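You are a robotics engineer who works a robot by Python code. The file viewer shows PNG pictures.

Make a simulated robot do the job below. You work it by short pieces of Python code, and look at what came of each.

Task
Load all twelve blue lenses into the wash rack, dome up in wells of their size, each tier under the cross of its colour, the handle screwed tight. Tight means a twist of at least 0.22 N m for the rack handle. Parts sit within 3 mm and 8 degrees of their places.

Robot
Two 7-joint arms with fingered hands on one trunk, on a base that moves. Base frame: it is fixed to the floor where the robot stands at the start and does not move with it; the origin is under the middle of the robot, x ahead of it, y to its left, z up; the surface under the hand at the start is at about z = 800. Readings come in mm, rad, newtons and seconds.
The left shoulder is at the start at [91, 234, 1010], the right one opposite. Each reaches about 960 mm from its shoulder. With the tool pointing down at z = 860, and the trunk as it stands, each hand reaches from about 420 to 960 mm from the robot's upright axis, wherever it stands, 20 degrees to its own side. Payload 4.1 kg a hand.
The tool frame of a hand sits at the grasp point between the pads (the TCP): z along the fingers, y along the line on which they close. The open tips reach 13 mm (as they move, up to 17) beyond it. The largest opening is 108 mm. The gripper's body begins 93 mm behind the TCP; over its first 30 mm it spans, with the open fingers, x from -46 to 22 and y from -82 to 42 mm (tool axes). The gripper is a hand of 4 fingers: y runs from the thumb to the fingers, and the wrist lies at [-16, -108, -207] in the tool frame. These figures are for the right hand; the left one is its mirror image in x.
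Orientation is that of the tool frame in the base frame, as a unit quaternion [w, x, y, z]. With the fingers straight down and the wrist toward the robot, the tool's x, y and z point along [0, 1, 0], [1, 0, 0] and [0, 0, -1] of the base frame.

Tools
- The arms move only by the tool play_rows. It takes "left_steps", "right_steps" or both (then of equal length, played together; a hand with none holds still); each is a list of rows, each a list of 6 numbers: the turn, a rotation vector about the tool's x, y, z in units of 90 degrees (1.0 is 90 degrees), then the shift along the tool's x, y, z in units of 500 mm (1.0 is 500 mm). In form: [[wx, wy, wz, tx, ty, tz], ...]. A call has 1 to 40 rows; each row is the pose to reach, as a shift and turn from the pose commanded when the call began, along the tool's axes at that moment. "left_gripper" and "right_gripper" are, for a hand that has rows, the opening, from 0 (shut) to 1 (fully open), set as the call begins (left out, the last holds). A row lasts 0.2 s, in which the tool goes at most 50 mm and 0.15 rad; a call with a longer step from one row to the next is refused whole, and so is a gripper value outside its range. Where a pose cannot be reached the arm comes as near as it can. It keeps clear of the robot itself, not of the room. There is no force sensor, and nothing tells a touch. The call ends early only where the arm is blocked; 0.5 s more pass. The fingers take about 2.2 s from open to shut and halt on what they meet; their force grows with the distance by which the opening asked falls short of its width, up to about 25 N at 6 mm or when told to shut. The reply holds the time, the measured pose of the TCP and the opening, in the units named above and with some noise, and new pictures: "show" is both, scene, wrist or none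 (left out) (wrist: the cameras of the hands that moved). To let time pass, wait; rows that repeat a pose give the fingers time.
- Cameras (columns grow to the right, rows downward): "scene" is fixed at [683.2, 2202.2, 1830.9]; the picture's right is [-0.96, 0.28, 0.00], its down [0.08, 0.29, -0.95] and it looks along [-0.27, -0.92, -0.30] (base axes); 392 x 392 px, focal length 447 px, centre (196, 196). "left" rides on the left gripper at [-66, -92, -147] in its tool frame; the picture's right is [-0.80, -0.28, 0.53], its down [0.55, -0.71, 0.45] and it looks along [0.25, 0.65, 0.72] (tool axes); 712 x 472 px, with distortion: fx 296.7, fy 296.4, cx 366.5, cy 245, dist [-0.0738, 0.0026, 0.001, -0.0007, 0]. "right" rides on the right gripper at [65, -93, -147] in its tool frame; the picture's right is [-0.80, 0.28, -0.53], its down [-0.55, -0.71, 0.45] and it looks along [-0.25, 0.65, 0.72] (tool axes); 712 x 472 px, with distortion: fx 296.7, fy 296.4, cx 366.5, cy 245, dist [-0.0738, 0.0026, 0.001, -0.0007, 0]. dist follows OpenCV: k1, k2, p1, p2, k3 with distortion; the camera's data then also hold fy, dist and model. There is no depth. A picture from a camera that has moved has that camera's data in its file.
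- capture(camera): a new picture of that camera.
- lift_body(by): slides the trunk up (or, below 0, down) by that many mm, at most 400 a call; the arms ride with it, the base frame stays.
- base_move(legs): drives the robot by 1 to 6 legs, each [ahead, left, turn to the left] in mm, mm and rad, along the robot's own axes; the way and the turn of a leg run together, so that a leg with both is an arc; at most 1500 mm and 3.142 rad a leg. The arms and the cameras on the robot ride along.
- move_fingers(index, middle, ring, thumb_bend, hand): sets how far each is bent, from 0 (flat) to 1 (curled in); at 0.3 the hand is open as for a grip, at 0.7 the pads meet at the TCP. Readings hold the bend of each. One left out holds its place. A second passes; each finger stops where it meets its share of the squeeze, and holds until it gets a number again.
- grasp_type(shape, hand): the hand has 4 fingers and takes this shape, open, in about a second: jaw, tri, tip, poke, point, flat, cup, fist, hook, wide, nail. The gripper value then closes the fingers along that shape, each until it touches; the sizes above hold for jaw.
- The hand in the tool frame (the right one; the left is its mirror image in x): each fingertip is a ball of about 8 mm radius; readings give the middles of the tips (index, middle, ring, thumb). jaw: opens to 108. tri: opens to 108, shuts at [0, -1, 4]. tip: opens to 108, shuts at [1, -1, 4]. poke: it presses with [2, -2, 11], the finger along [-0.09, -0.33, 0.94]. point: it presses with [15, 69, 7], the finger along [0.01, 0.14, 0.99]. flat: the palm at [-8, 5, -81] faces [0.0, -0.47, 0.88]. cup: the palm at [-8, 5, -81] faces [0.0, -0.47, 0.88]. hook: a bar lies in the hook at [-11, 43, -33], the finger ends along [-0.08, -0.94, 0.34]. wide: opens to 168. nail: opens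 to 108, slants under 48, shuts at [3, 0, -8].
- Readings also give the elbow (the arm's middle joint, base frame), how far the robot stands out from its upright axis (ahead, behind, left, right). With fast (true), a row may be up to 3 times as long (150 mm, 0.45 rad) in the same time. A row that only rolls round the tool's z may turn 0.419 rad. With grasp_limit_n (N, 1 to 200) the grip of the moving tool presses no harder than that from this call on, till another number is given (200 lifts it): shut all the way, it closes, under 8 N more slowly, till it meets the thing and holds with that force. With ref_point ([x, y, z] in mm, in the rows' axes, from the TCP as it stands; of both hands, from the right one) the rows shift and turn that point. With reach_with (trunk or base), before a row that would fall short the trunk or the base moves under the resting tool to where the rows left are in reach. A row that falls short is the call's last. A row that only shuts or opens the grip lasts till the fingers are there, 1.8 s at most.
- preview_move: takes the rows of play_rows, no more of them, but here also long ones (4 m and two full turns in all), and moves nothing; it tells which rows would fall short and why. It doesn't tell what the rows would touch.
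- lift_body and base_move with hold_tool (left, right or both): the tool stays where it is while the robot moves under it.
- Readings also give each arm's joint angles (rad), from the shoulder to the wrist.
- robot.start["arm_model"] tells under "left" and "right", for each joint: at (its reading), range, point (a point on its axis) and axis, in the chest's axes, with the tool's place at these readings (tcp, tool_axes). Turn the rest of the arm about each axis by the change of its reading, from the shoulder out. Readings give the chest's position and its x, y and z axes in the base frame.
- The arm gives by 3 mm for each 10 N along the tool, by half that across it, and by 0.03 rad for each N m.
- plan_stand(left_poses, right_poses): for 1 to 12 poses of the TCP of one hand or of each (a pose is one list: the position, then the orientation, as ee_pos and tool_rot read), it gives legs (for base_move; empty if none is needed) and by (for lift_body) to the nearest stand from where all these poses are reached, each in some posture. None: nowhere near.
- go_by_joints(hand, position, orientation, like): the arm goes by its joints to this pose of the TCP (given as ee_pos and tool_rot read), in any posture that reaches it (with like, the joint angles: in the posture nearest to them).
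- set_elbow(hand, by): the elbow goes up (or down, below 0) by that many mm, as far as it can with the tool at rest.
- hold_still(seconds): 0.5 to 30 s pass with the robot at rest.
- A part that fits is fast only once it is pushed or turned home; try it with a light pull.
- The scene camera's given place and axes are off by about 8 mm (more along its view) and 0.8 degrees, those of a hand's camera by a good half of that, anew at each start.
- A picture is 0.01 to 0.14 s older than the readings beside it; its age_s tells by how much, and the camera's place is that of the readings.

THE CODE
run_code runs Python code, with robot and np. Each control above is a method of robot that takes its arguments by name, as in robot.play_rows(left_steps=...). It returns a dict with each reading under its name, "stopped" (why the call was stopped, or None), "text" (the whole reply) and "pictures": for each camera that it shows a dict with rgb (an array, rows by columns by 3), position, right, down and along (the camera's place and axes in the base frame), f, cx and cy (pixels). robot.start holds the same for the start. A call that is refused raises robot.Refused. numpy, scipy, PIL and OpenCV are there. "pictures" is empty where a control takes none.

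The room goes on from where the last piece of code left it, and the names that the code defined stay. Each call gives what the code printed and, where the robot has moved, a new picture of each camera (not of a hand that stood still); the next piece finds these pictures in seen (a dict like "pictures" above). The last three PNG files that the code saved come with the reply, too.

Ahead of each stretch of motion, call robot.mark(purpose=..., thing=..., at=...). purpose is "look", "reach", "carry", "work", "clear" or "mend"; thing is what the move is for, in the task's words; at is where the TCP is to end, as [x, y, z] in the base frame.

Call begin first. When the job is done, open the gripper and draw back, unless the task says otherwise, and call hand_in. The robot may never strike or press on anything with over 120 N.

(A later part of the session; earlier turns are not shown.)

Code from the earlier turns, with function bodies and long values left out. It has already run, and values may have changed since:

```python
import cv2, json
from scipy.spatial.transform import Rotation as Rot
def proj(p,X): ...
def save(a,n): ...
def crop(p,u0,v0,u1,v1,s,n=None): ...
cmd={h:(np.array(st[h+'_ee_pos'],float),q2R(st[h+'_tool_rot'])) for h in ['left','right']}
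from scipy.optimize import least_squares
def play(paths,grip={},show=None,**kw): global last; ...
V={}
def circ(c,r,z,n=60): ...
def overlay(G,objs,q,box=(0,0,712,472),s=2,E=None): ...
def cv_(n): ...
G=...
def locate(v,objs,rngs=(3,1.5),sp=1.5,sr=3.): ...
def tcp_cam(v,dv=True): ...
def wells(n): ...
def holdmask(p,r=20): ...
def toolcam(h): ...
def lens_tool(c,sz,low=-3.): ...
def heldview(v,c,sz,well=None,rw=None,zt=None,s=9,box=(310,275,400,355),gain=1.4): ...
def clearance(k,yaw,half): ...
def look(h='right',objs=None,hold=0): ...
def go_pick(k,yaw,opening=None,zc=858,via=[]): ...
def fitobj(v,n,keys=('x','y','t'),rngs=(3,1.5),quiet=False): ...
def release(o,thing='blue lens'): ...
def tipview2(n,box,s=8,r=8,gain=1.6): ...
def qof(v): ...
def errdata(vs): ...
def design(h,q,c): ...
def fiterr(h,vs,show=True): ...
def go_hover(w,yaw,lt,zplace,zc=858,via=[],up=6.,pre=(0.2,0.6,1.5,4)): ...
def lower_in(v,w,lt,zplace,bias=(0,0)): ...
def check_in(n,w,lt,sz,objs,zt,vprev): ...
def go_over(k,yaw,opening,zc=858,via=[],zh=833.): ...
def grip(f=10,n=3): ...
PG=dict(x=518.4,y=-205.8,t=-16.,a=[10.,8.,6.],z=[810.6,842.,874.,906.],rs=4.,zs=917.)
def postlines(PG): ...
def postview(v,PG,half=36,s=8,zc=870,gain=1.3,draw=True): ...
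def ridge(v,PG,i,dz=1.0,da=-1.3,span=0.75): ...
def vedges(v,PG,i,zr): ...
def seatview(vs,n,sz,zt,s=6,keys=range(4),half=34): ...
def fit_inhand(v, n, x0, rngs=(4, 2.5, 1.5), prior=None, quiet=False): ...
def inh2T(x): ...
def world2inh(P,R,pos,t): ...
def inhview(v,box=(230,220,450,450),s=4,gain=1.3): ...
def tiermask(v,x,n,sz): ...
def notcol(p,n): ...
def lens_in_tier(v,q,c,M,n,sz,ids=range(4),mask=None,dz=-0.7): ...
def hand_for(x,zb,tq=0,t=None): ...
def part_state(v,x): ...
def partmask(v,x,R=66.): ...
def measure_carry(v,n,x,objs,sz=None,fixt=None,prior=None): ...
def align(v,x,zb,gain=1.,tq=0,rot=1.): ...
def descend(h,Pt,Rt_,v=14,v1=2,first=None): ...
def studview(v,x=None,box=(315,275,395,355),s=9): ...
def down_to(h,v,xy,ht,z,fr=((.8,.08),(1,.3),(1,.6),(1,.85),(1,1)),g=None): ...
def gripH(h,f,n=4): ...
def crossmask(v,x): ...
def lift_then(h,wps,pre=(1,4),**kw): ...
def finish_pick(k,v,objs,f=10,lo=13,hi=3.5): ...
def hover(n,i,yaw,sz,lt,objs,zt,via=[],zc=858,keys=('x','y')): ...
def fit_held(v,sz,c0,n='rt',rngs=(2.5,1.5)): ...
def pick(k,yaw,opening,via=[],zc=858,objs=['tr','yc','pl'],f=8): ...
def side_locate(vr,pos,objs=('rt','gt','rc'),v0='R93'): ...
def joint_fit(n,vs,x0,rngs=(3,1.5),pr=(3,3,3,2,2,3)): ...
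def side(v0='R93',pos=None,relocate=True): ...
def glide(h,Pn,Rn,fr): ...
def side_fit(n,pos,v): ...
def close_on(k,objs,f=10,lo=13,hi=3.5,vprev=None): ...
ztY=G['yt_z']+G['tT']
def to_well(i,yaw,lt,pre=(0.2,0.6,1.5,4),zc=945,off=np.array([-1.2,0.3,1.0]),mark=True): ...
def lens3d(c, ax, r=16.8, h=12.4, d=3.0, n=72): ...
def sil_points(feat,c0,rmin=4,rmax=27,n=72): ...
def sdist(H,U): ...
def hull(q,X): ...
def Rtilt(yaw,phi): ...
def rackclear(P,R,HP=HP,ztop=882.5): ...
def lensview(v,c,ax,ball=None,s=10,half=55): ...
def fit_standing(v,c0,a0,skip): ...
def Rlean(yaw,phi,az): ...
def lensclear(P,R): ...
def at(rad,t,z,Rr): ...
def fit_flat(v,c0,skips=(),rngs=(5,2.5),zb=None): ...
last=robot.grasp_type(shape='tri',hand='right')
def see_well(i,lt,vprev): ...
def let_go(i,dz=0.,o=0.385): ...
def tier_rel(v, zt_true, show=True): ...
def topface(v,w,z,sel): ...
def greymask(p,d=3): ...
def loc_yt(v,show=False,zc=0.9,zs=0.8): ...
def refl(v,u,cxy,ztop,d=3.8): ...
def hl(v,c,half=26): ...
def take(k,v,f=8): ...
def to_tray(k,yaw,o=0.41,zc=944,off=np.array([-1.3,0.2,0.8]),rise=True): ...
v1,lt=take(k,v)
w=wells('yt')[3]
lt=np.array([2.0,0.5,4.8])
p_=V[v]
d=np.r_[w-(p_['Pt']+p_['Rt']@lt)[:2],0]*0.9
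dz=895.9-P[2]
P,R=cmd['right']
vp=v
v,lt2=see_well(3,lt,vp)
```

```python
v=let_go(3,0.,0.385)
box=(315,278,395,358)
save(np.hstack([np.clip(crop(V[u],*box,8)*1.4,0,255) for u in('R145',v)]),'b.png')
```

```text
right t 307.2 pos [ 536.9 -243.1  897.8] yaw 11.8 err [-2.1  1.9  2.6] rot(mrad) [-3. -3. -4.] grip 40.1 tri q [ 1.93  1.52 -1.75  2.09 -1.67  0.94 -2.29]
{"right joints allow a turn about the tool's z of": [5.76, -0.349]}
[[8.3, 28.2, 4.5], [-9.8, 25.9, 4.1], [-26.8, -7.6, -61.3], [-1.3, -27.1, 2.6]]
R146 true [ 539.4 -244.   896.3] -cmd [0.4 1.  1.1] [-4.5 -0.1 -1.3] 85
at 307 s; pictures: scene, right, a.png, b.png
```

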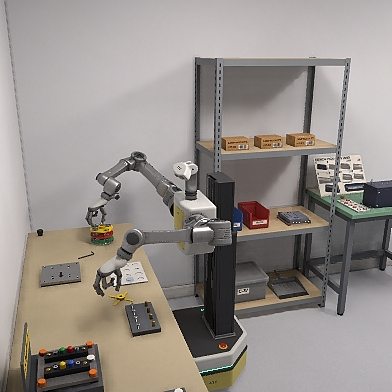

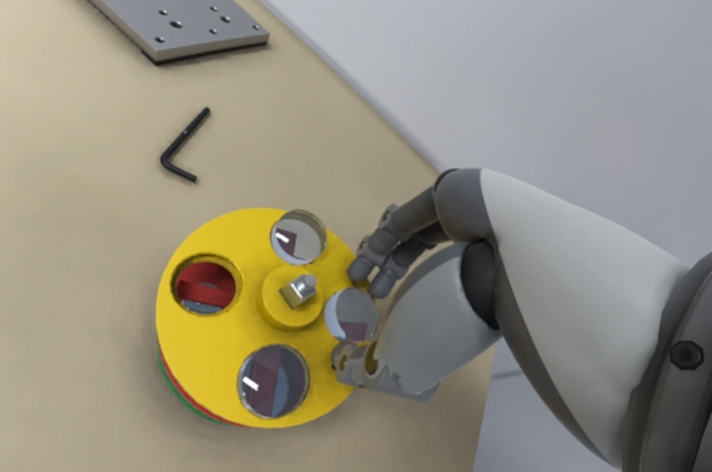

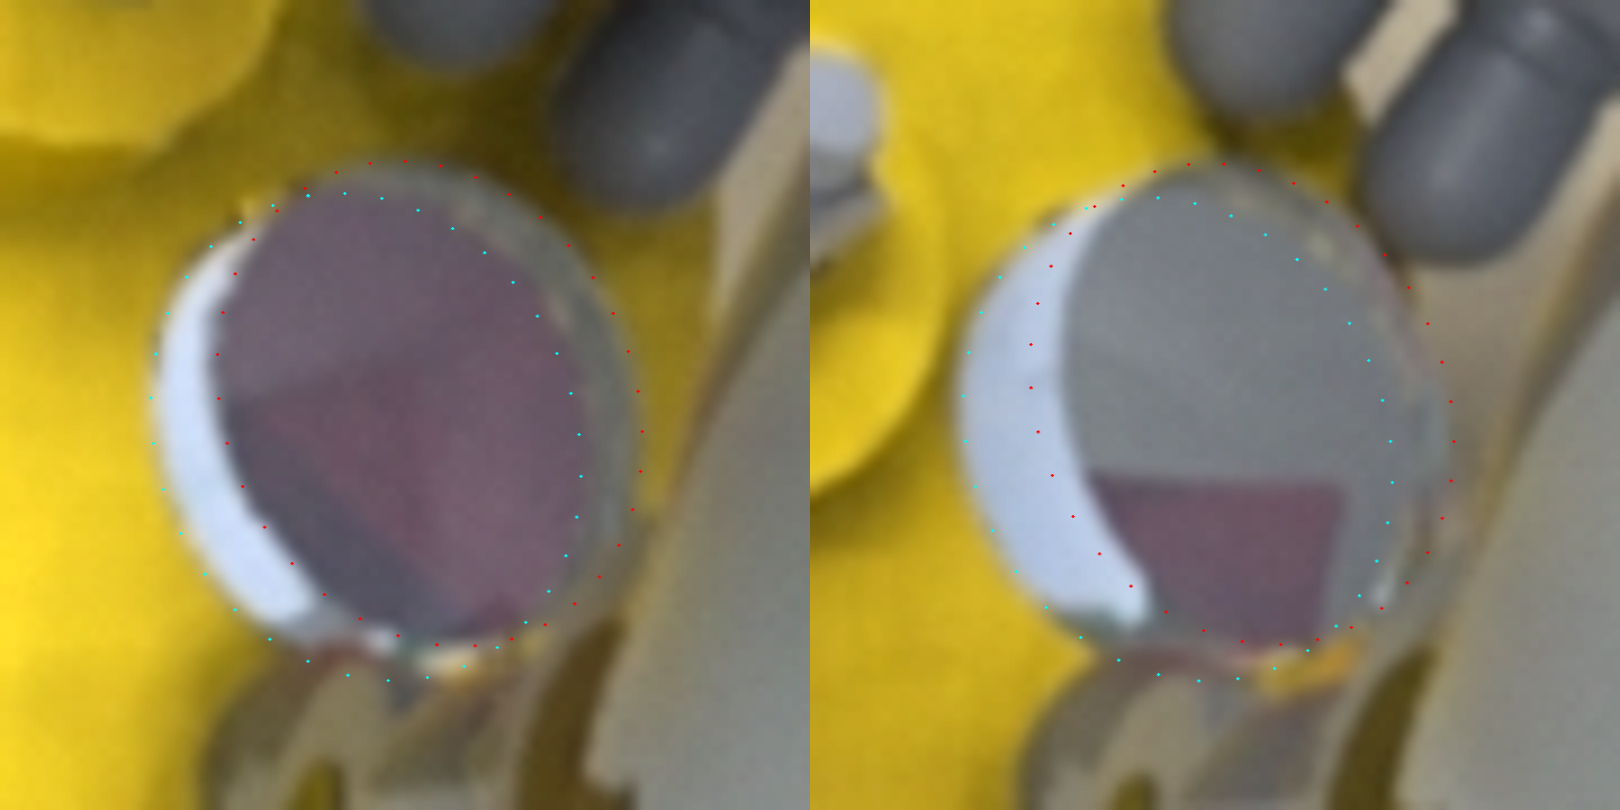

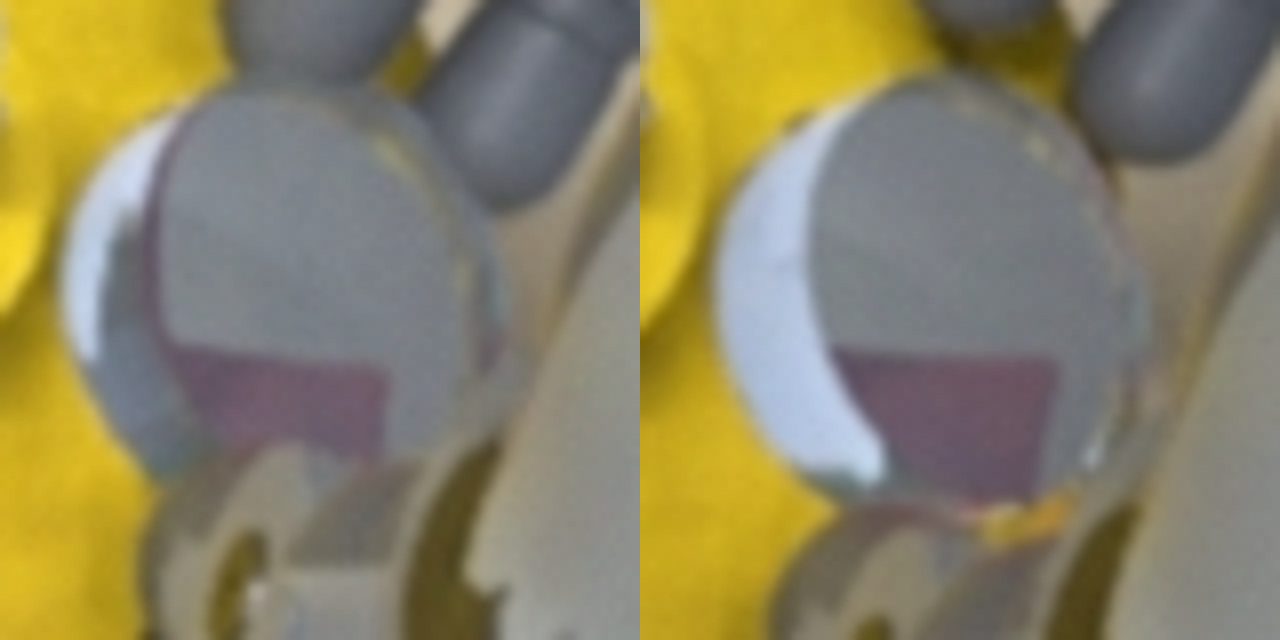

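```python
def tilted(c,rx,ry,z):
    M=Rot.from_rotvec(np.radians([rx,ry,0])).as_matrix(); a=np.radians(np.arange(0,360,5)); ring=np.c_[16.8*np.cos(a),16.8*np.sin(a),0*a]
    return np.r_[c,z]+(ring+[0,0,12.])@M.T, np.r_[c,z]+ring@M.T
def fit_tilt(obs,i):
    # obs: list of (view, top-face edge pixels); the low side of the bottom rests on the seat
    w_=wells('yt')[i]; zs=ztY-3.1
    def f(x):
        T_,B_=tilted(w_+x[:2],x[2],x[3],zs+16.8*np.sin(np.radians(np.hypot(x[2],x[3])+1e-6)))
        return np.r_[np.concatenate([sdist(proj(cv_(u),T_).reshape(-1,1,2),U) for u,U in obs]),x[:2]*.5]
    s=least_squares(f,[0.1,0.1,.5,.5],loss='cauchy',f_scale=.5,diff_step=1e-2,x_scale=[1,1,3,3]); x=s.x
    up=Rot.from_rotvec(np.radians([x[2],x[3],0])).apply([0,0,1.]); az=np.degrees(np.arctan2(up[1],up[0]))
    print('well',i,'offset',x[:2].round(2),'tilt %.1f'%np.hypot(x[2],x[3]),'low side toward %.0f'%az,np.median(np.abs(s.fun)).round(2)); return x,az
def sv_origin(v,i,half):
    c=proj(cv_(v),np.r_[wells('yt')[i],ztY+5])[0]; c=np.clip(c,half,(712-half,472-half)); return np.array([int(c[0])-half,int(c[1])-half])
U3=(np.array([(1063,350),(1068,430),(1090,490),(1120,550),(1155,600),(1230,645),(1075,260),(1110,205),(1200,165),(1270,172),(1340,215),(1400,290),(1440,390),(1448,460)])-[810,0]+.5)/9-.5+sv_origin('R146',3,45)
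x3,az3=fit_tilt([('R146',U3)],3)
tt=G['yt_t']; G['yt_t']=-15.0; o0=sv_origin('R143',0,40); G['yt_t']=tt
U0=(np.array([(212,430),(222,520),(262,610),(330,690),(420,740),(530,762),(640,745),(760,660),(812,540),(800,400),(745,290),(650,212),(560,176),(480,166),(400,182),(300,250)])+.5)/12-.5+o0
x0_,az0=fit_tilt([('R143',U0)],0)
U2=(np.array([(1048,540),(1062,400),(1130,260),(1300,125),(1500,85),(1660,125),(1780,230),(1850,420),(1840,600),(1770,760),(1640,880),(1200,880),(1100,740)])-[960,0]+.5)/12-.5+sv_origin('R143',2,40)
fit_tilt([('R143',U2)],2)
```

```text
well 3 offset [-2.    1.12] tilt 8.2 low side toward -60 0.17
well 0 offset [0.28 0.72] tilt 9.2 low side toward -151 0.28
well 2 offset [-0.2   0.03] tilt 2.0 low side toward 166 0.23
at 307 s; pictures: none, as the robot has not moved
```

```python
P,R=cmd['right']; robot.mark(purpose='mend',thing='blue lens',at=[541.,-246.,897.])
play({'right':[(P+[0,0,0.4],R)]*2},grip={'right':0},grasp_limit_n=5); print(last['right_fingertips'])
va=look(); loc_yt(va)
P,R=cmd['right']; d=np.array([np.cos(np.radians(-48)),np.sin(np.radians(-48)),0])
play({'right':[(P+d*a+[0,0,z],R) for a,z in((1,0),(2,0),(2.7,-0.2))]}); print(last['right_fingertips'])
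vb=look(); loc_yt(vb)
save(np.hstack([seatview([u],'yt','l',ztY,s=9,keys=[3],half=45) for u in(va,vb)]),'a.png')
```

```text
right t 308.1 pos [ 537.4 -244.1  899.6] yaw 11.8 err [-1.6  0.9  4. ] rot(mrad) [-1. -4. -4.] grip 31.6 tri q [ 1.94  1.52 -1.75  2.1  -1.67  0.94 -2.29]
{"right joints allow a turn about the tool's z of": [5.76, -0.349]}
[[8.5, 22.8, 3.9], [-10.4, 20.7, 4.0], [-27.2, -6.1, -69.6], [-1.7, -21.5, 2.7]]
R147 true [ 539.1 -244.3  896.9] -cmd [0.1 0.7 1.3] [-2.1  1.1 -3.9] 87
right t 309.0 pos [ 539.5 -247.1  897.3] yaw 11.8 err [-1.3 -0.1  1.9] rot(mrad) [-3. -3. -4.] grip 27.5 tri q [ 1.93  1.52 -1.75  2.09 -1.67  0.93 -2.3 ]
{"right joints allow a turn about the tool's z of": [5.76, -0.349]}
[[10.7, 21.6, 4.0], [-10.6, 20.4, 4.1], [-26.3, -6.0, -69.9], [-0.8, -21.2, 2.9]]
R148 true [ 540.3 -246.   895.8] -cmd [-0.5  1.1  0.4] [-7.9 -0.7 -1.1] 57
at 309 s; pictures: scene, right, a.png
```

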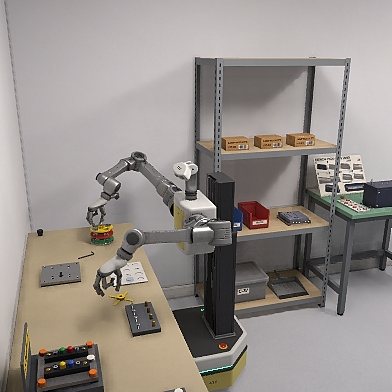

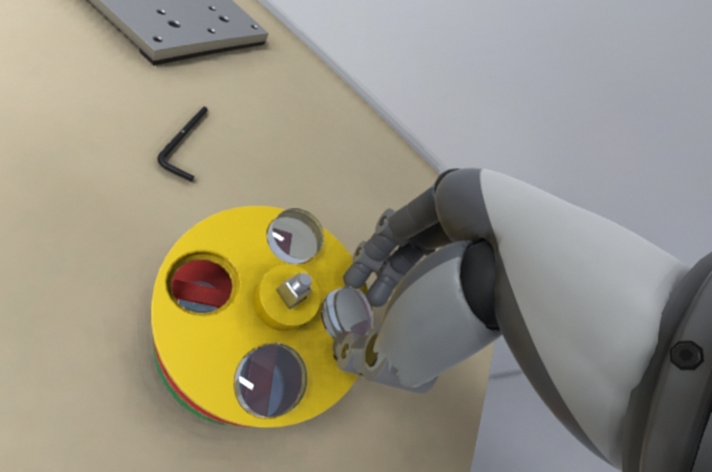

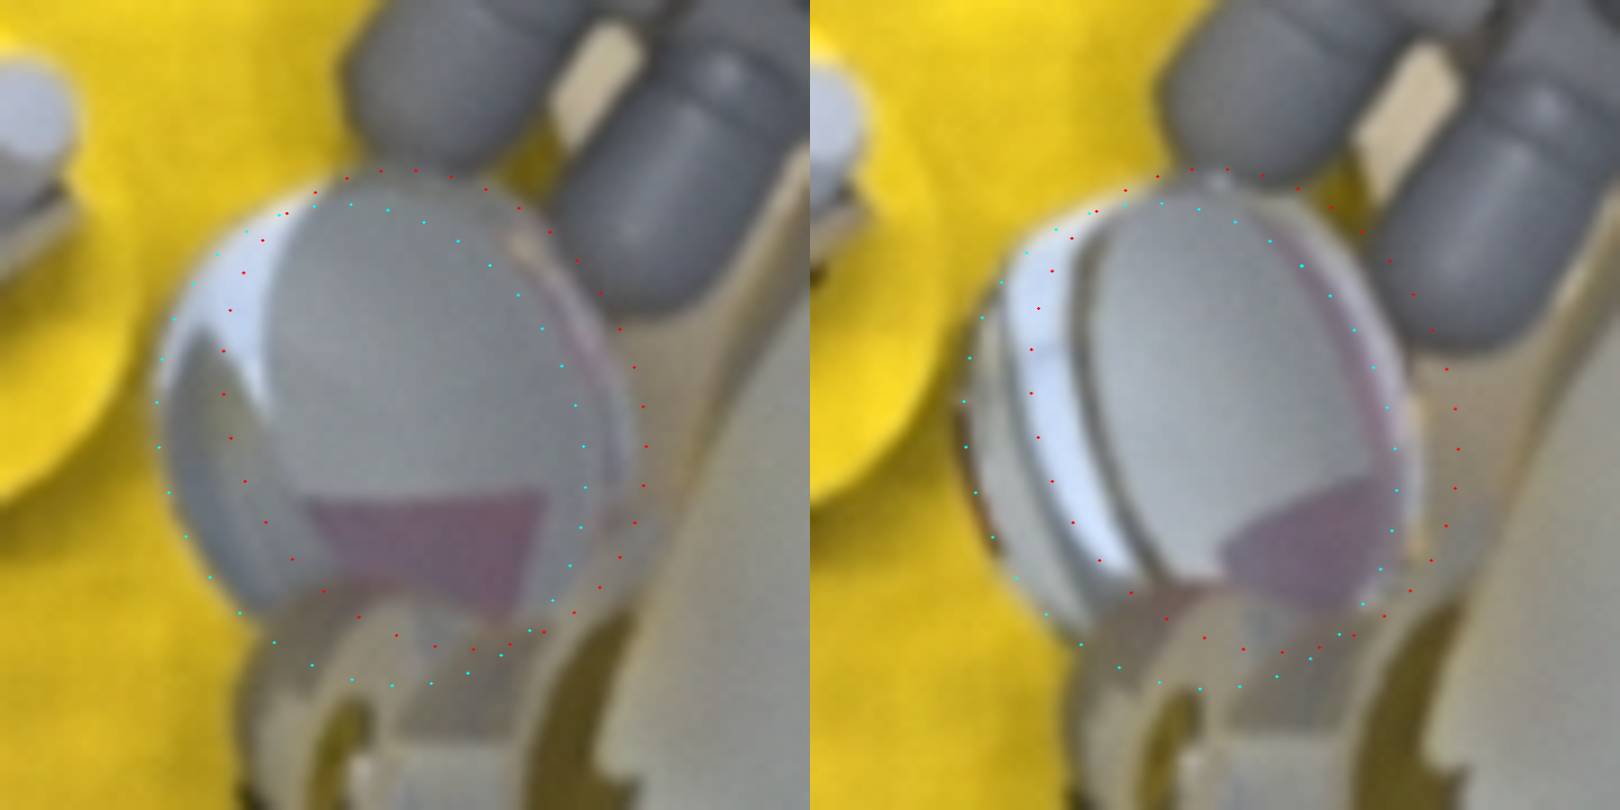

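```python
def fit5(v,Ut,Ub,i,x0):
    w_=wells('yt')[i]; q=cv_(v)
    def f(x):
        T_,B_=tilted(w_+x[:2],x[3],x[4],x[2]+ztY); r=[sdist(proj(q,T_).reshape(-1,1,2),Ut),sdist(proj(q,B_).reshape(-1,1,2),Ub),[(B_[:,2].min()-(ztY-3.3))*.7]]
        return np.concatenate(r)
    s=least_squares(f,x0,loss='cauchy',f_scale=.7,diff_step=1e-2,x_scale=[1,1,1,3,3]); x=s.x; T_,B_=tilted(w_+x[:2],x[3],x[4],x[2]+ztY)
    up=Rot.from_rotvec(np.radians([x[3],x[4],0])).apply([0,0,1.]); lo,hi=B_[B_[:,2].argmin()],B_[B_[:,2].argmax()]
    print(v,x.round(2),'tilt %.1f toward %.0f'%(np.hypot(x[3],x[4]),np.degrees(np.arctan2(up[1],up[0]))),'res',np.median(np.abs(s.fun)).round(2))
    print('  low edge r %.1f z %.1f | high edge r %.1f z %.1f'%(np.hypot(*(lo[:2]-w_)),lo[2]-ztY,np.hypot(*(hi[:2]-w_)),hi[2]-ztY),'centre in tool',(((T_.mean(0)+B_.mean(0))/2-V[v]['Pt'])@V[v]['Rt']).round(1))
    return x,T_,B_
def px(L,v,i,col=0,s=9,half=45): return (np.array(L)-[810*col,0]+.5)/s-.5+sv_origin(v,i,half)
Ut=px([(1100,240),(1085,310),(1090,390),(1110,470),(1140,540),(1165,575),(1150,200),(1215,182),(1290,200),(1350,262),(1395,350),(1420,440),(1422,520)],vb,3,1)
Ub=px([(1005,272),(975,350),(966,420),(985,510),(1030,590),(1080,640)],vb,3,1)
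x,T_,B_=fit5(vb,Ut,Ub,3,[-1.5,1,2,14,10])
Ut1=px([(268,300),(266,370),(285,225),(315,195),(400,172),(490,195),(560,255),(610,350),(635,440),(625,520)],va,3); Ub1=px([(250,220),(190,290),(160,370),(162,450),(190,530),(240,610)],va,3)
x1,T1,B1=fit5(va,Ut1,Ub1,3,[-1.5,1,0,7,5])
Ub0=px([(1060,220),(1000,270),(962,350),(958,420),(975,500),(1020,580),(1070,630)],'R146',3,1); fit5('R146',U3,Ub0,3,[-1.5,1,0,7,5])
im=np.clip(crop(V[vb],300,270,400,370,11)*1.4,0,255).astype(np.uint8); q=cv_(vb)
for X,col in((T_[::2],(255,0,0)),(B_[::2],(0,0,255)),(circ(wells('yt')[3],17.4,ztY,36),(0,255,255))):
    for u in (proj(q,X)-(300,270)+.5)*11-.5: cv2.circle(im,tuple(np.round(u*16).astype(int)),20,col,-1,cv2.LINE_AA,4)
save(im,'a.png'); save(overlay(G,['yt'],q,(140,190,400,440),5),'b.png')
```

```text
R148 [ 1.56  0.15 -7.75 10.92  9.91] tilt 14.7 toward -48 res 0.33
  low edge r 17.2 z -12.0 | high edge r 15.4 z -3.5 centre in tool [ 2.2  2.5 15.5]
R147 [-1.25  1.01 -1.74  6.35  9.65] tilt 11.6 toward -33 res 0.23
  low edge r 14.9 z -5.1 | high edge r 18.1 z 1.6 centre in tool [ 2.1  0.8 10.5]
R146 [-1.54  1.16 -1.08  7.4   3.67] tilt 8.3 toward -64 res 0.25
  low edge r 14.9 z -3.5 | high edge r 18.4 z 1.3 centre in tool [ 2.1 -0.5  9.2]
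at 309 s; pictures: a.png, b.png
```

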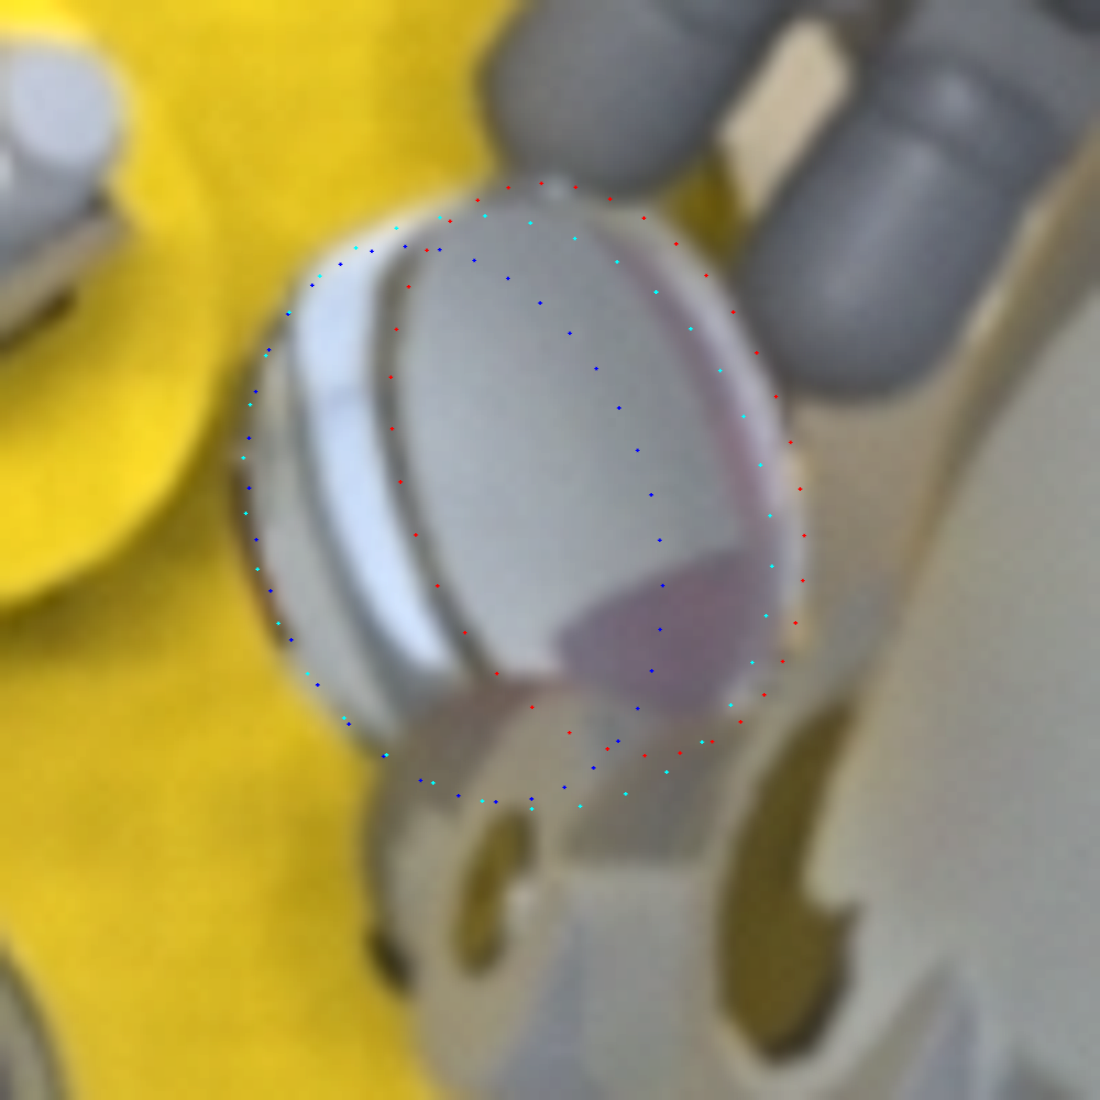

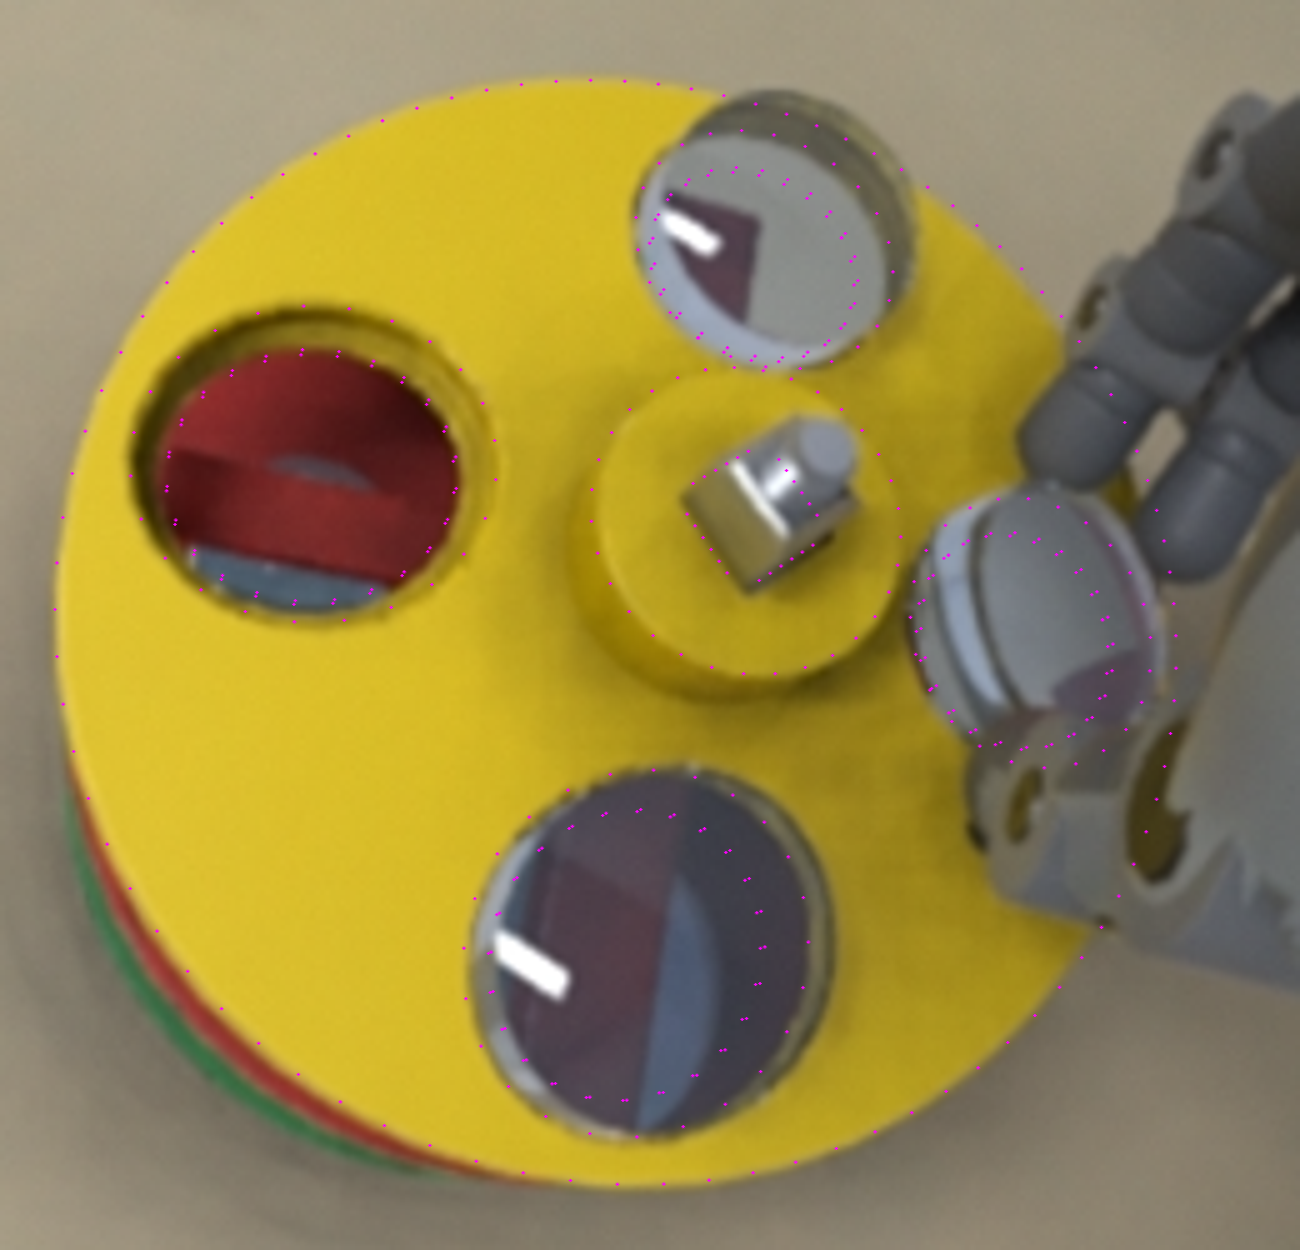

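```python
def solid_dist(X,c,M):
    Y=(X-c)@M; r=np.hypot(Y[:,0],Y[:,1])-16.8; z=np.maximum(-Y[:,2],Y[:,2]-12.)
    return np.where((r>0)&(z>0),np.hypot(r,z),np.maximum(r,z))
def fit5c(v,Ut,Ub,i,x0,pen=None):
    w_=wells('yt')[i]; q=cv_(v); p=V[v]; tips=p['Pt']+p['tips'][[0,1,3]]@p['Rt'].T
    W=np.vstack([circ(w_,17.35,ztY,180),circ(w_,14.1,ztY-3.2,180)])
    def f(x):
        T_,B_=tilted(w_+x[:2],x[3],x[4],x[2]+ztY); M=Rot.from_rotvec(np.radians([x[3],x[4],0])).as_matrix(); c=np.r_[w_+x[:2],x[2]+ztY]
        rb=np.hypot(*(B_[:,:2]-w_).T); gap=min(solid_dist(W,c,M).min(),np.where(rb>14.1,B_[:,2]-(ztY-3.2),9).min())
        r=[sdist(proj(q,T_).reshape(-1,1,2),Ut),sdist(proj(q,B_).reshape(-1,1,2),Ub),[gap*3]]
        if pen is not None: r.append((solid_dist(tips,c,M)-pen)*.7)
        return np.concatenate(r)
    best=min((least_squares(f,np.array(x0)+[dx,-dx*.45,-dx*1.4,0,0],diff_step=1e-2,x_scale=[1,1,1,3,3]) for dx in(-1.5,0,1.5,3)),key=lambda s:s.cost); x=best.x
    T_,B_=tilted(w_+x[:2],x[3],x[4],x[2]+ztY); M=Rot.from_rotvec(np.radians([x[3],x[4],0])).as_matrix(); up=M[:,2]; lo,hi=B_[B_[:,2].argmin()],B_[B_[:,2].argmax()]
    print(v,x.round(2),'tilt %.1f toward %.0f'%(np.hypot(x[3],x[4]),np.degrees(np.arctan2(up[1],up[0]))),'cost',round(best.cost,1),'tips',solid_dist(tips,np.r_[w_+x[:2],x[2]+ztY],M).round(1))
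    print('  low edge r %.1f z %.1f | high edge r %.1f z %.1f'%(np.hypot(*(lo[:2]-w_)),lo[2]-ztY,np.hypot(*(hi[:2]-w_)),hi[2]-ztY)); return x
fit5c('R146',U3,Ub0,3,[-1.5,1,-1,7,5]); fit5c(va,Ut1,Ub1,3,[-1.5,1,-1,7,9]); fit5c(vb,Ut,Ub,3,[-1.5,1,-1,12,10]); fit5c(vb,Ut,Ub,3,[-1.5,1,-1,12,10],pen=6.8)
```

```text
R146 [-2.6   1.54  0.63  7.22  4.32] tilt 8.4 toward -59 cost 3.5 tips [13.2 12.7  9.4]
  low edge r 14.1 z -1.8 | high edge r 19.3 z 3.1
R147 [-2.34  1.52 -0.12  7.09 10.19] tilt 12.4 toward -35 cost 2.7 tips [6.4 7.4 5.6]
  low edge r 13.6 z -3.7 | high edge r 19.2 z 3.5
R148 [-4.29  1.76  0.54 10.45 13.73] tilt 17.2 toward -37 cost 8.6 tips [ 7.4 10.1  3.1]
  low edge r 11.6 z -4.4 | high edge r 20.6 z 5.5
R148 [-3.72  1.77  0.13 10.51 12.98] tilt 16.7 toward -39 cost 13.2 tips [7.  9.7 3.6]
  low edge r 12.2 z -4.7 | high edge r 20.1 z 5.0
at 309 s; pictures: none, as the robot has not moved
```

```python
play({'right':[cmd['right']]},grip={'right':0.42}); print(last['right_fingertips'])
vc=look(); loc_yt(vc)
save(np.hstack([seatview([u],'yt','l',ztY,s=9,keys=[3],half=45) for u in('R146',vc)]),'a.png')
```

```text
right t 310.7 pos [ 539.2 -246.5  897.5] yaw 11.8 err [-1.6  0.5  2.1] rot(mrad) [-3. -3. -4.] grip 46.0 tri q [ 1.93  1.52 -1.75  2.09 -1.67  0.93 -2.3 ]
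{"right joints allow a turn about the tool's z of": [5.76, -0.349]}
[[9.9, 30.5, 3.6], [-10.2, 30.1, 4.1], [-27.2, -7.5, -59.8], [-2.7, -31.8, 2.6]]
R149 true [ 541.  -246.3  896.6] -cmd [0.2 0.7 1.2] [-2.4  1.4 -2.3] 84
at 311 s; pictures: scene, right, a.png
```

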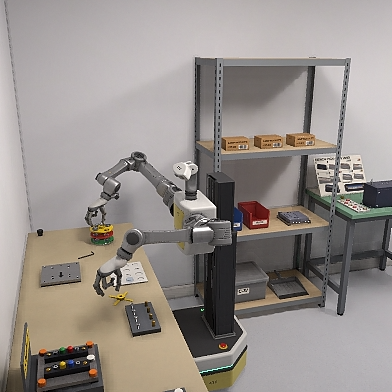

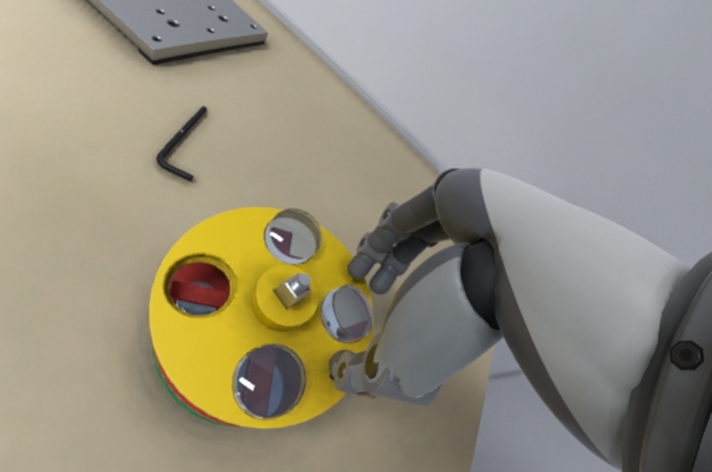

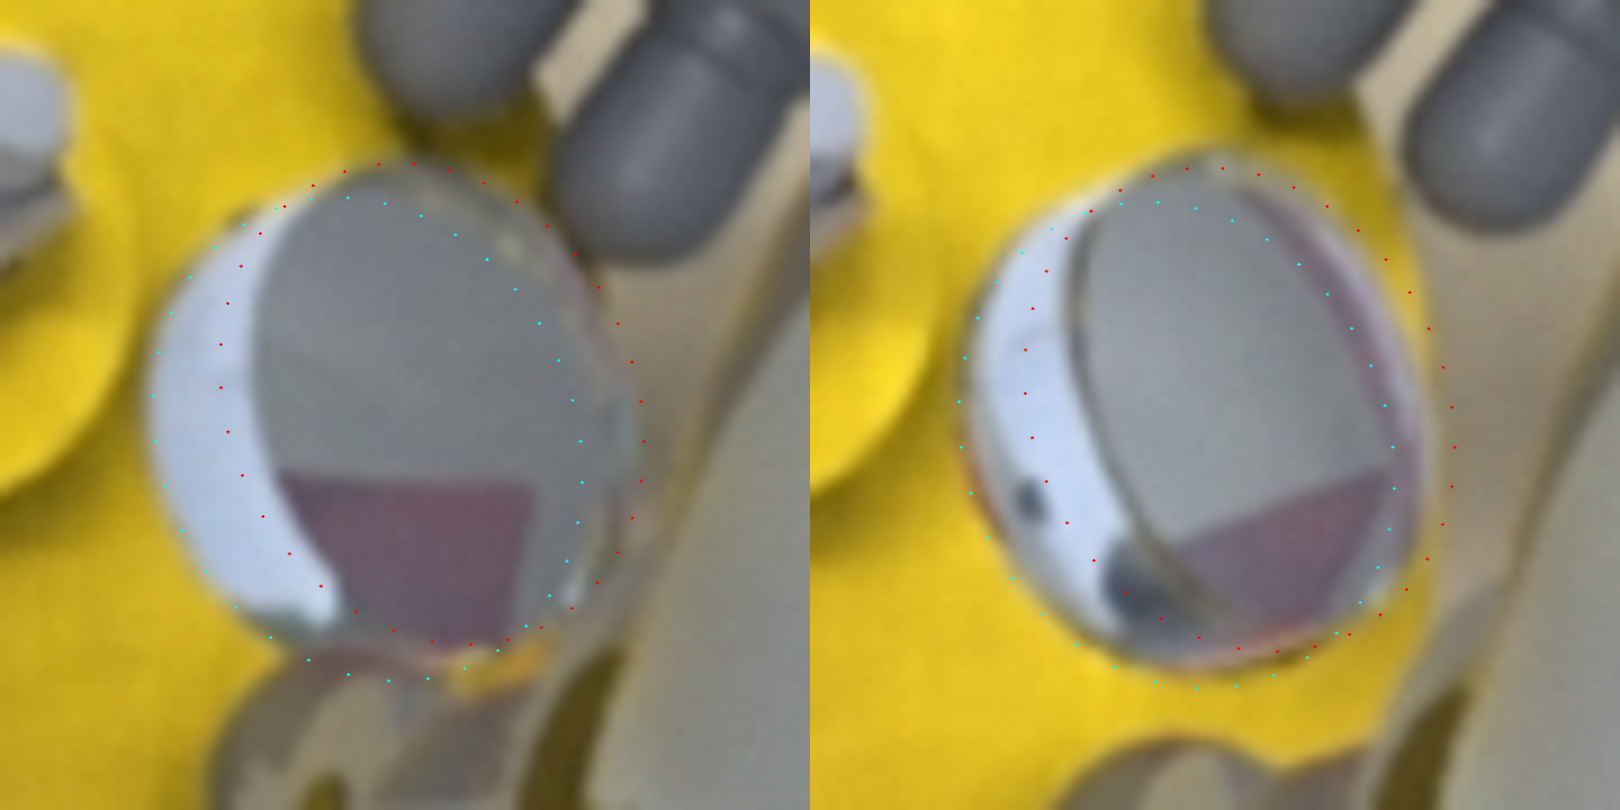

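```python
def rest_pose(e,az,D=3.5):
    # centre of the bottom face e mm from the well's axis toward az (the high side)
    ph=np.radians(np.arange(0,181,.5))
    def h(th):
        x=-e+16.8*np.cos(th)*np.cos(ph); r=np.hypot(x,16.8*np.sin(ph)); dz=-16.8*np.sin(th)*np.cos(ph)
        a=np.max(np.where(r>17.4,-dz,-99)); b=np.max(np.where(r>14.07,-D-dz,-99)); return a,b
    ths=np.radians(np.arange(2,40,.1)); d=np.array([h(t) for t in ths]); i=np.argmin(np.abs(d[:,0]-d[:,1])); return np.degrees(ths[i]),d[i].max()
ES=np.arange(0.8,6.1,.2); RP=np.array([rest_pose(e,0) for e in ES]); print(np.c_[ES,RP][::3].round(1))
def fit_rest(v,Ut,Ub,i,x0):
    w_=wells('yt')[i]; q=cv_(v)
    def mk(x):
        e,az=x[:2]; th=np.interp(e,ES,RP[:,0]); z0=np.interp(e,ES,RP[:,1]); u=np.array([np.cos(np.radians(az)),np.sin(np.radians(az))])
        return tilted(w_+e*u+x[2:4],th*u[1],-th*u[0],ztY+z0)
    def f(x):
        T_,B_=mk(x); return np.r_[sdist(proj(q,T_).reshape(-1,1,2),Ut),sdist(proj(q,B_).reshape(-1,1,2),Ub) if len(Ub) else [],x[2:4]*1.5]
    s=least_squares(f,np.r_[x0,.01,.01],diff_step=2e-2,x_scale=[1,10,1,1]); print(v,'e,az,shift',s.x.round(2),'tilt %.1f'%np.interp(s.x[0],ES,RP[:,0]),'res',np.median(np.abs(s.fun)).round(2)); return s.x,mk(s.x)
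Ut2=px([(1085,240),(1072,310),(1080,390),(1105,470),(1140,540),(1190,600),(1130,175),(1210,148),(1280,175),(1345,240),(1395,330),(1425,430),(1425,530),(1395,600),(1330,640)],vc,3,1)
Ub2=px([(1010,255),(975,330),(968,400),(985,490),(1025,575),(1090,640),(1170,668)],vc,3,1)
xr3,(T_,B_)=fit_rest(vc,Ut2,Ub2,3,[3,150]); fit5c(vc,Ut2,Ub2,3,[-1.5,1,-1,8,12])
fit_rest('R146',U3,Ub0,3,[2,130]); fit_rest('R143',U0,[],0,[1.2,30])
im=np.clip(crop(V[vc],300,270,400,370,11)*1.4,0,255).astype(np.uint8); q=cv_(vc)
for X,col in((T_[::2],(255,0,0)),(B_[::2],(0,0,255)),(circ(wells('yt')[3],17.4,ztY,36),(0,255,255))):
    for u in (proj(q,X)-(300,270)+.5)*11-.5: cv2.circle(im,tuple(np.round(u*16).astype(int)),20,col,-1,cv2.LINE_AA,4)
save(im,'a.png')
```

```text
[[ 0.8  6.5 -1.6]
 [ 1.4  8.4 -1. ]
 [ 2.   9.5 -0.7]
 [ 2.6 10.7 -0.5]
 [ 3.2 13.2 -0.4]
 [ 3.8 15.8 -0.2]
 [ 4.4 18.5 -0. ]
 [ 5.  21.   0.2]
 [ 5.6 23.6  0.4]]
R149 e,az,shift [  3.54 134.92   0.5   -0.2 ] tilt 14.7 res 0.72
R149 [-2.13  2.38 -0.08 10.54 10.44] tilt 14.8 toward -45 cost 8.4 tips [14.8 17.5 15.2]
  low edge r 13.1 z -4.4 | high edge r 19.4 z 4.2
R146 e,az,shift [ 1.080e+00  1.137e+02 -6.900e-01  7.000e-02] tilt 7.5 res 0.34
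R143 e,az,shift [ 1.33 22.21 -0.5  -0.08] tilt 8.2 res 0.34
at 311 s; pictures: a.png
```

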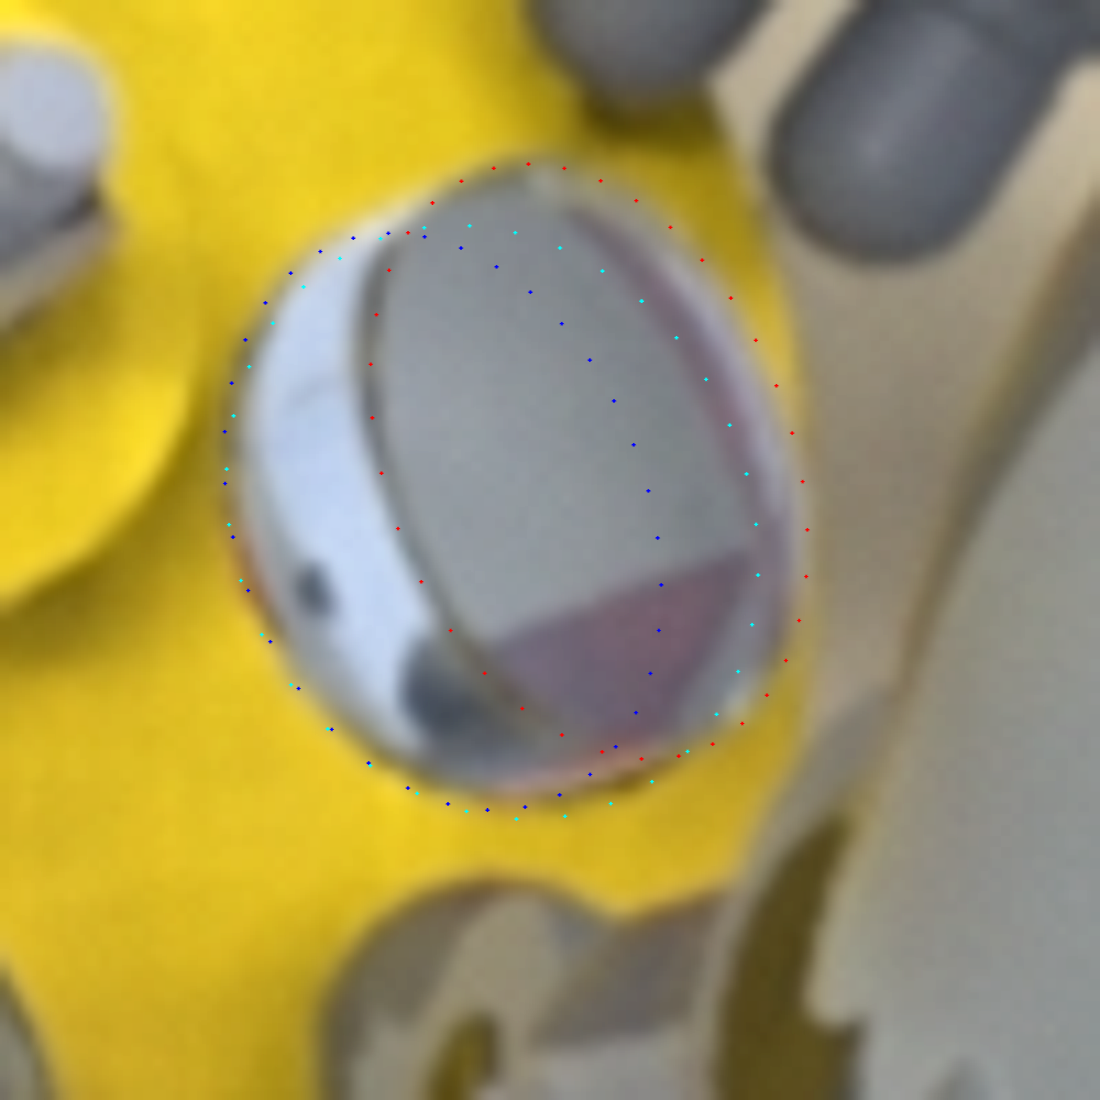

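```python
w3=wells('yt')[3]; p_=V[vc]; th=(p_['Pt']+p_['Rt']@p_['tips'][3])[:2]-w3; print('thumb',th.round(1))
P,R=cmd['right']; pol=lambda r,a:np.array([r*np.cos(np.radians(a)),r*np.sin(np.radians(a))])
p=[(P+np.r_[pol(r,a)-th,0.8],R) for r,a in((31.6,199),(31,188),(30.3,177),(29.6,169),(29.2,166))]
play({'right':p}); vd=look(); loc_yt(vd); p_=V[vd]
def tipsrel(v,w): 
    p=V[v]; X=p['Pt']+p['tips'][[0,1,3]]@p['Rt'].T; d=X[:,:2]-w
    print('tips r',np.hypot(*d.T).round(1),'az',np.degrees(np.arctan2(d[:,1],d[:,0])).round(0),'z',(X[:,2]-ztY).round(1),'to post',np.hypot(X[:,0]-PG['x'],X[:,1]-PG['y']).round(1)); return d
d=tipsrel(vd,w3)
save(np.clip(crop(V[vd],230,230,430,430,7)*1.3,0,255),'a.png')
```

```text
thumb [-29.2 -13. ]
right t 312.0 pos [ 541.8 -227.3  898.9] yaw 11.8 err [ 0.1 -0.4  2.7] rot(mrad) [-3. -3. -4.] grip 44.7 tri q [ 1.96  1.46 -1.77  2.09 -1.68  0.94 -2.23]
{"right joints allow a turn about the tool's z of": [5.76, -0.349]}
R150 true [ 542.9 -226.4  896.9] -cmd [1.2 0.5 0.7] [-0.3  3.5 -2.1] 86
tips r [44.5 36.8 26.8] az [ 46.  19. 164.] z [10.9 10.4 12. ] to post [52.2 60.9 29.7]
at 312 s; pictures: scene, right, a.png
```

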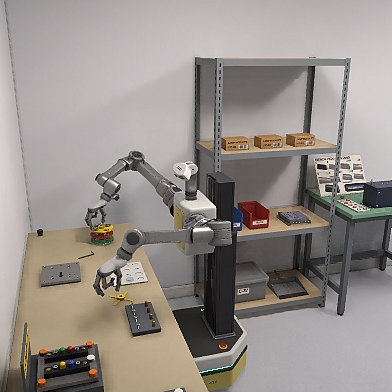

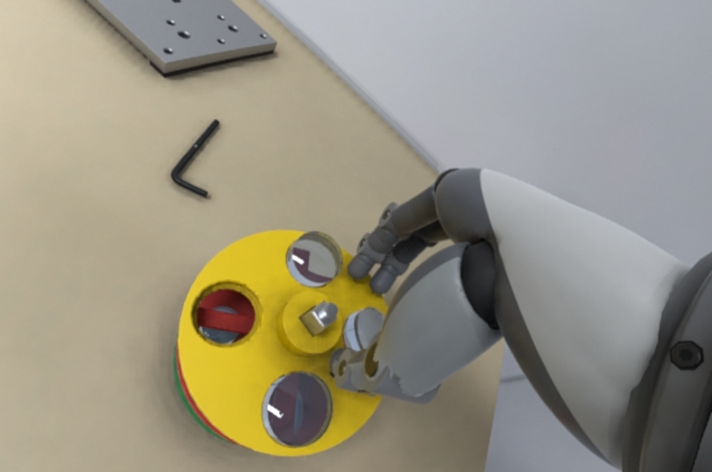

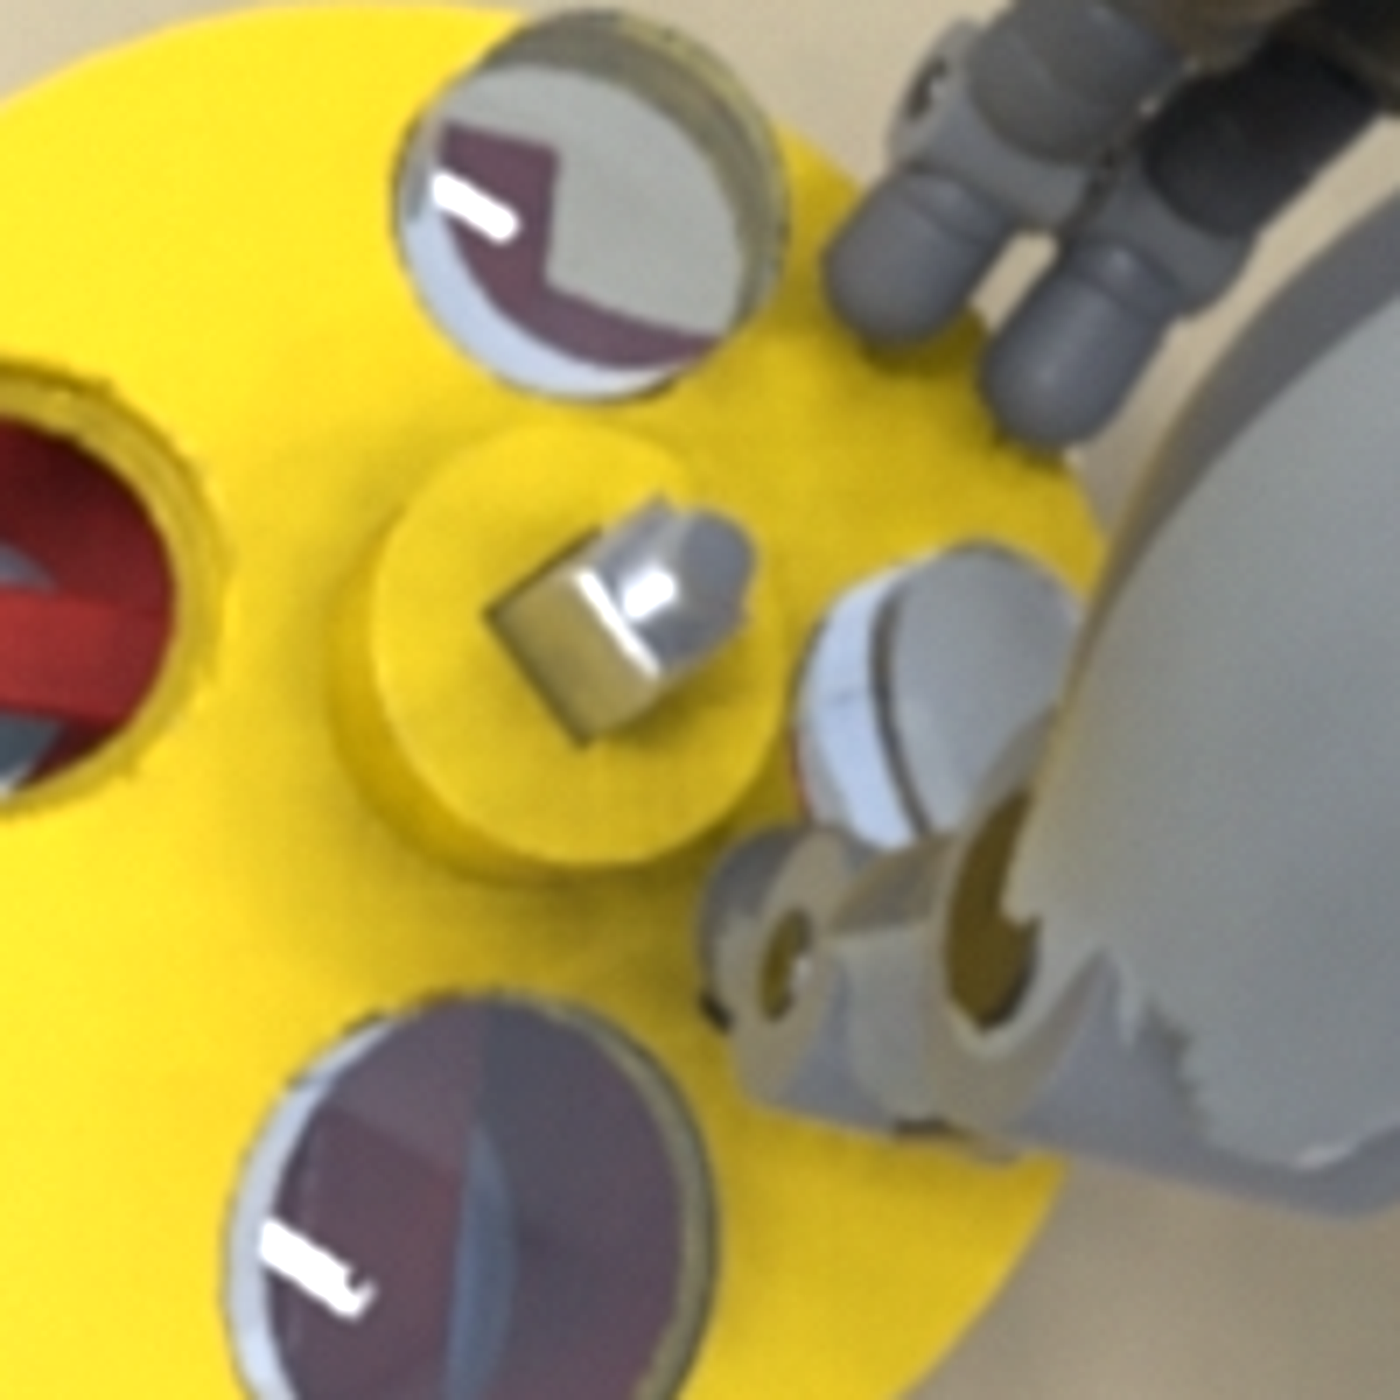

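```python
P,R=cmd['right']; d=np.r_[pol(1,-22),0]
play({'right':[(P+d*a+[0,0,z],R) for a,z in((1.2,0),(2.4,-0.3),(3.5,-0.6),(4.5,-0.8),(4.5,-0.8),(3,-0.8),(1.5,-0.6))]})
ve=look(); loc_yt(ve); d_=tipsrel(ve,w3)
save(np.hstack([seatview([u],'yt','l',ztY,s=9,keys=[3],half=45) for u in(vd,ve)]),'a.png')
```

```text
right t 313.7 pos [ 542.4 -227.5  897.9] yaw 11.8 err [-0.7 -0.   2.3] rot(mrad) [-3. -3. -4.] grip 44.9 tri q [ 1.96  1.47 -1.77  2.09 -1.68  0.94 -2.24]
{"right joints allow a turn about the tool's z of": [5.76, -0.349]}
R151 true [ 543.9 -228.2  896.7] -cmd [ 0.8 -0.8  1.1] [-0.6  3.3 -3.1] 88
tips r [44.  37.2 26. ] az [ 43.  16. 169.] z [10.8 10.3 10.8] to post [53.4 62.6 32.1]
at 314 s; pictures: scene, a.png
```

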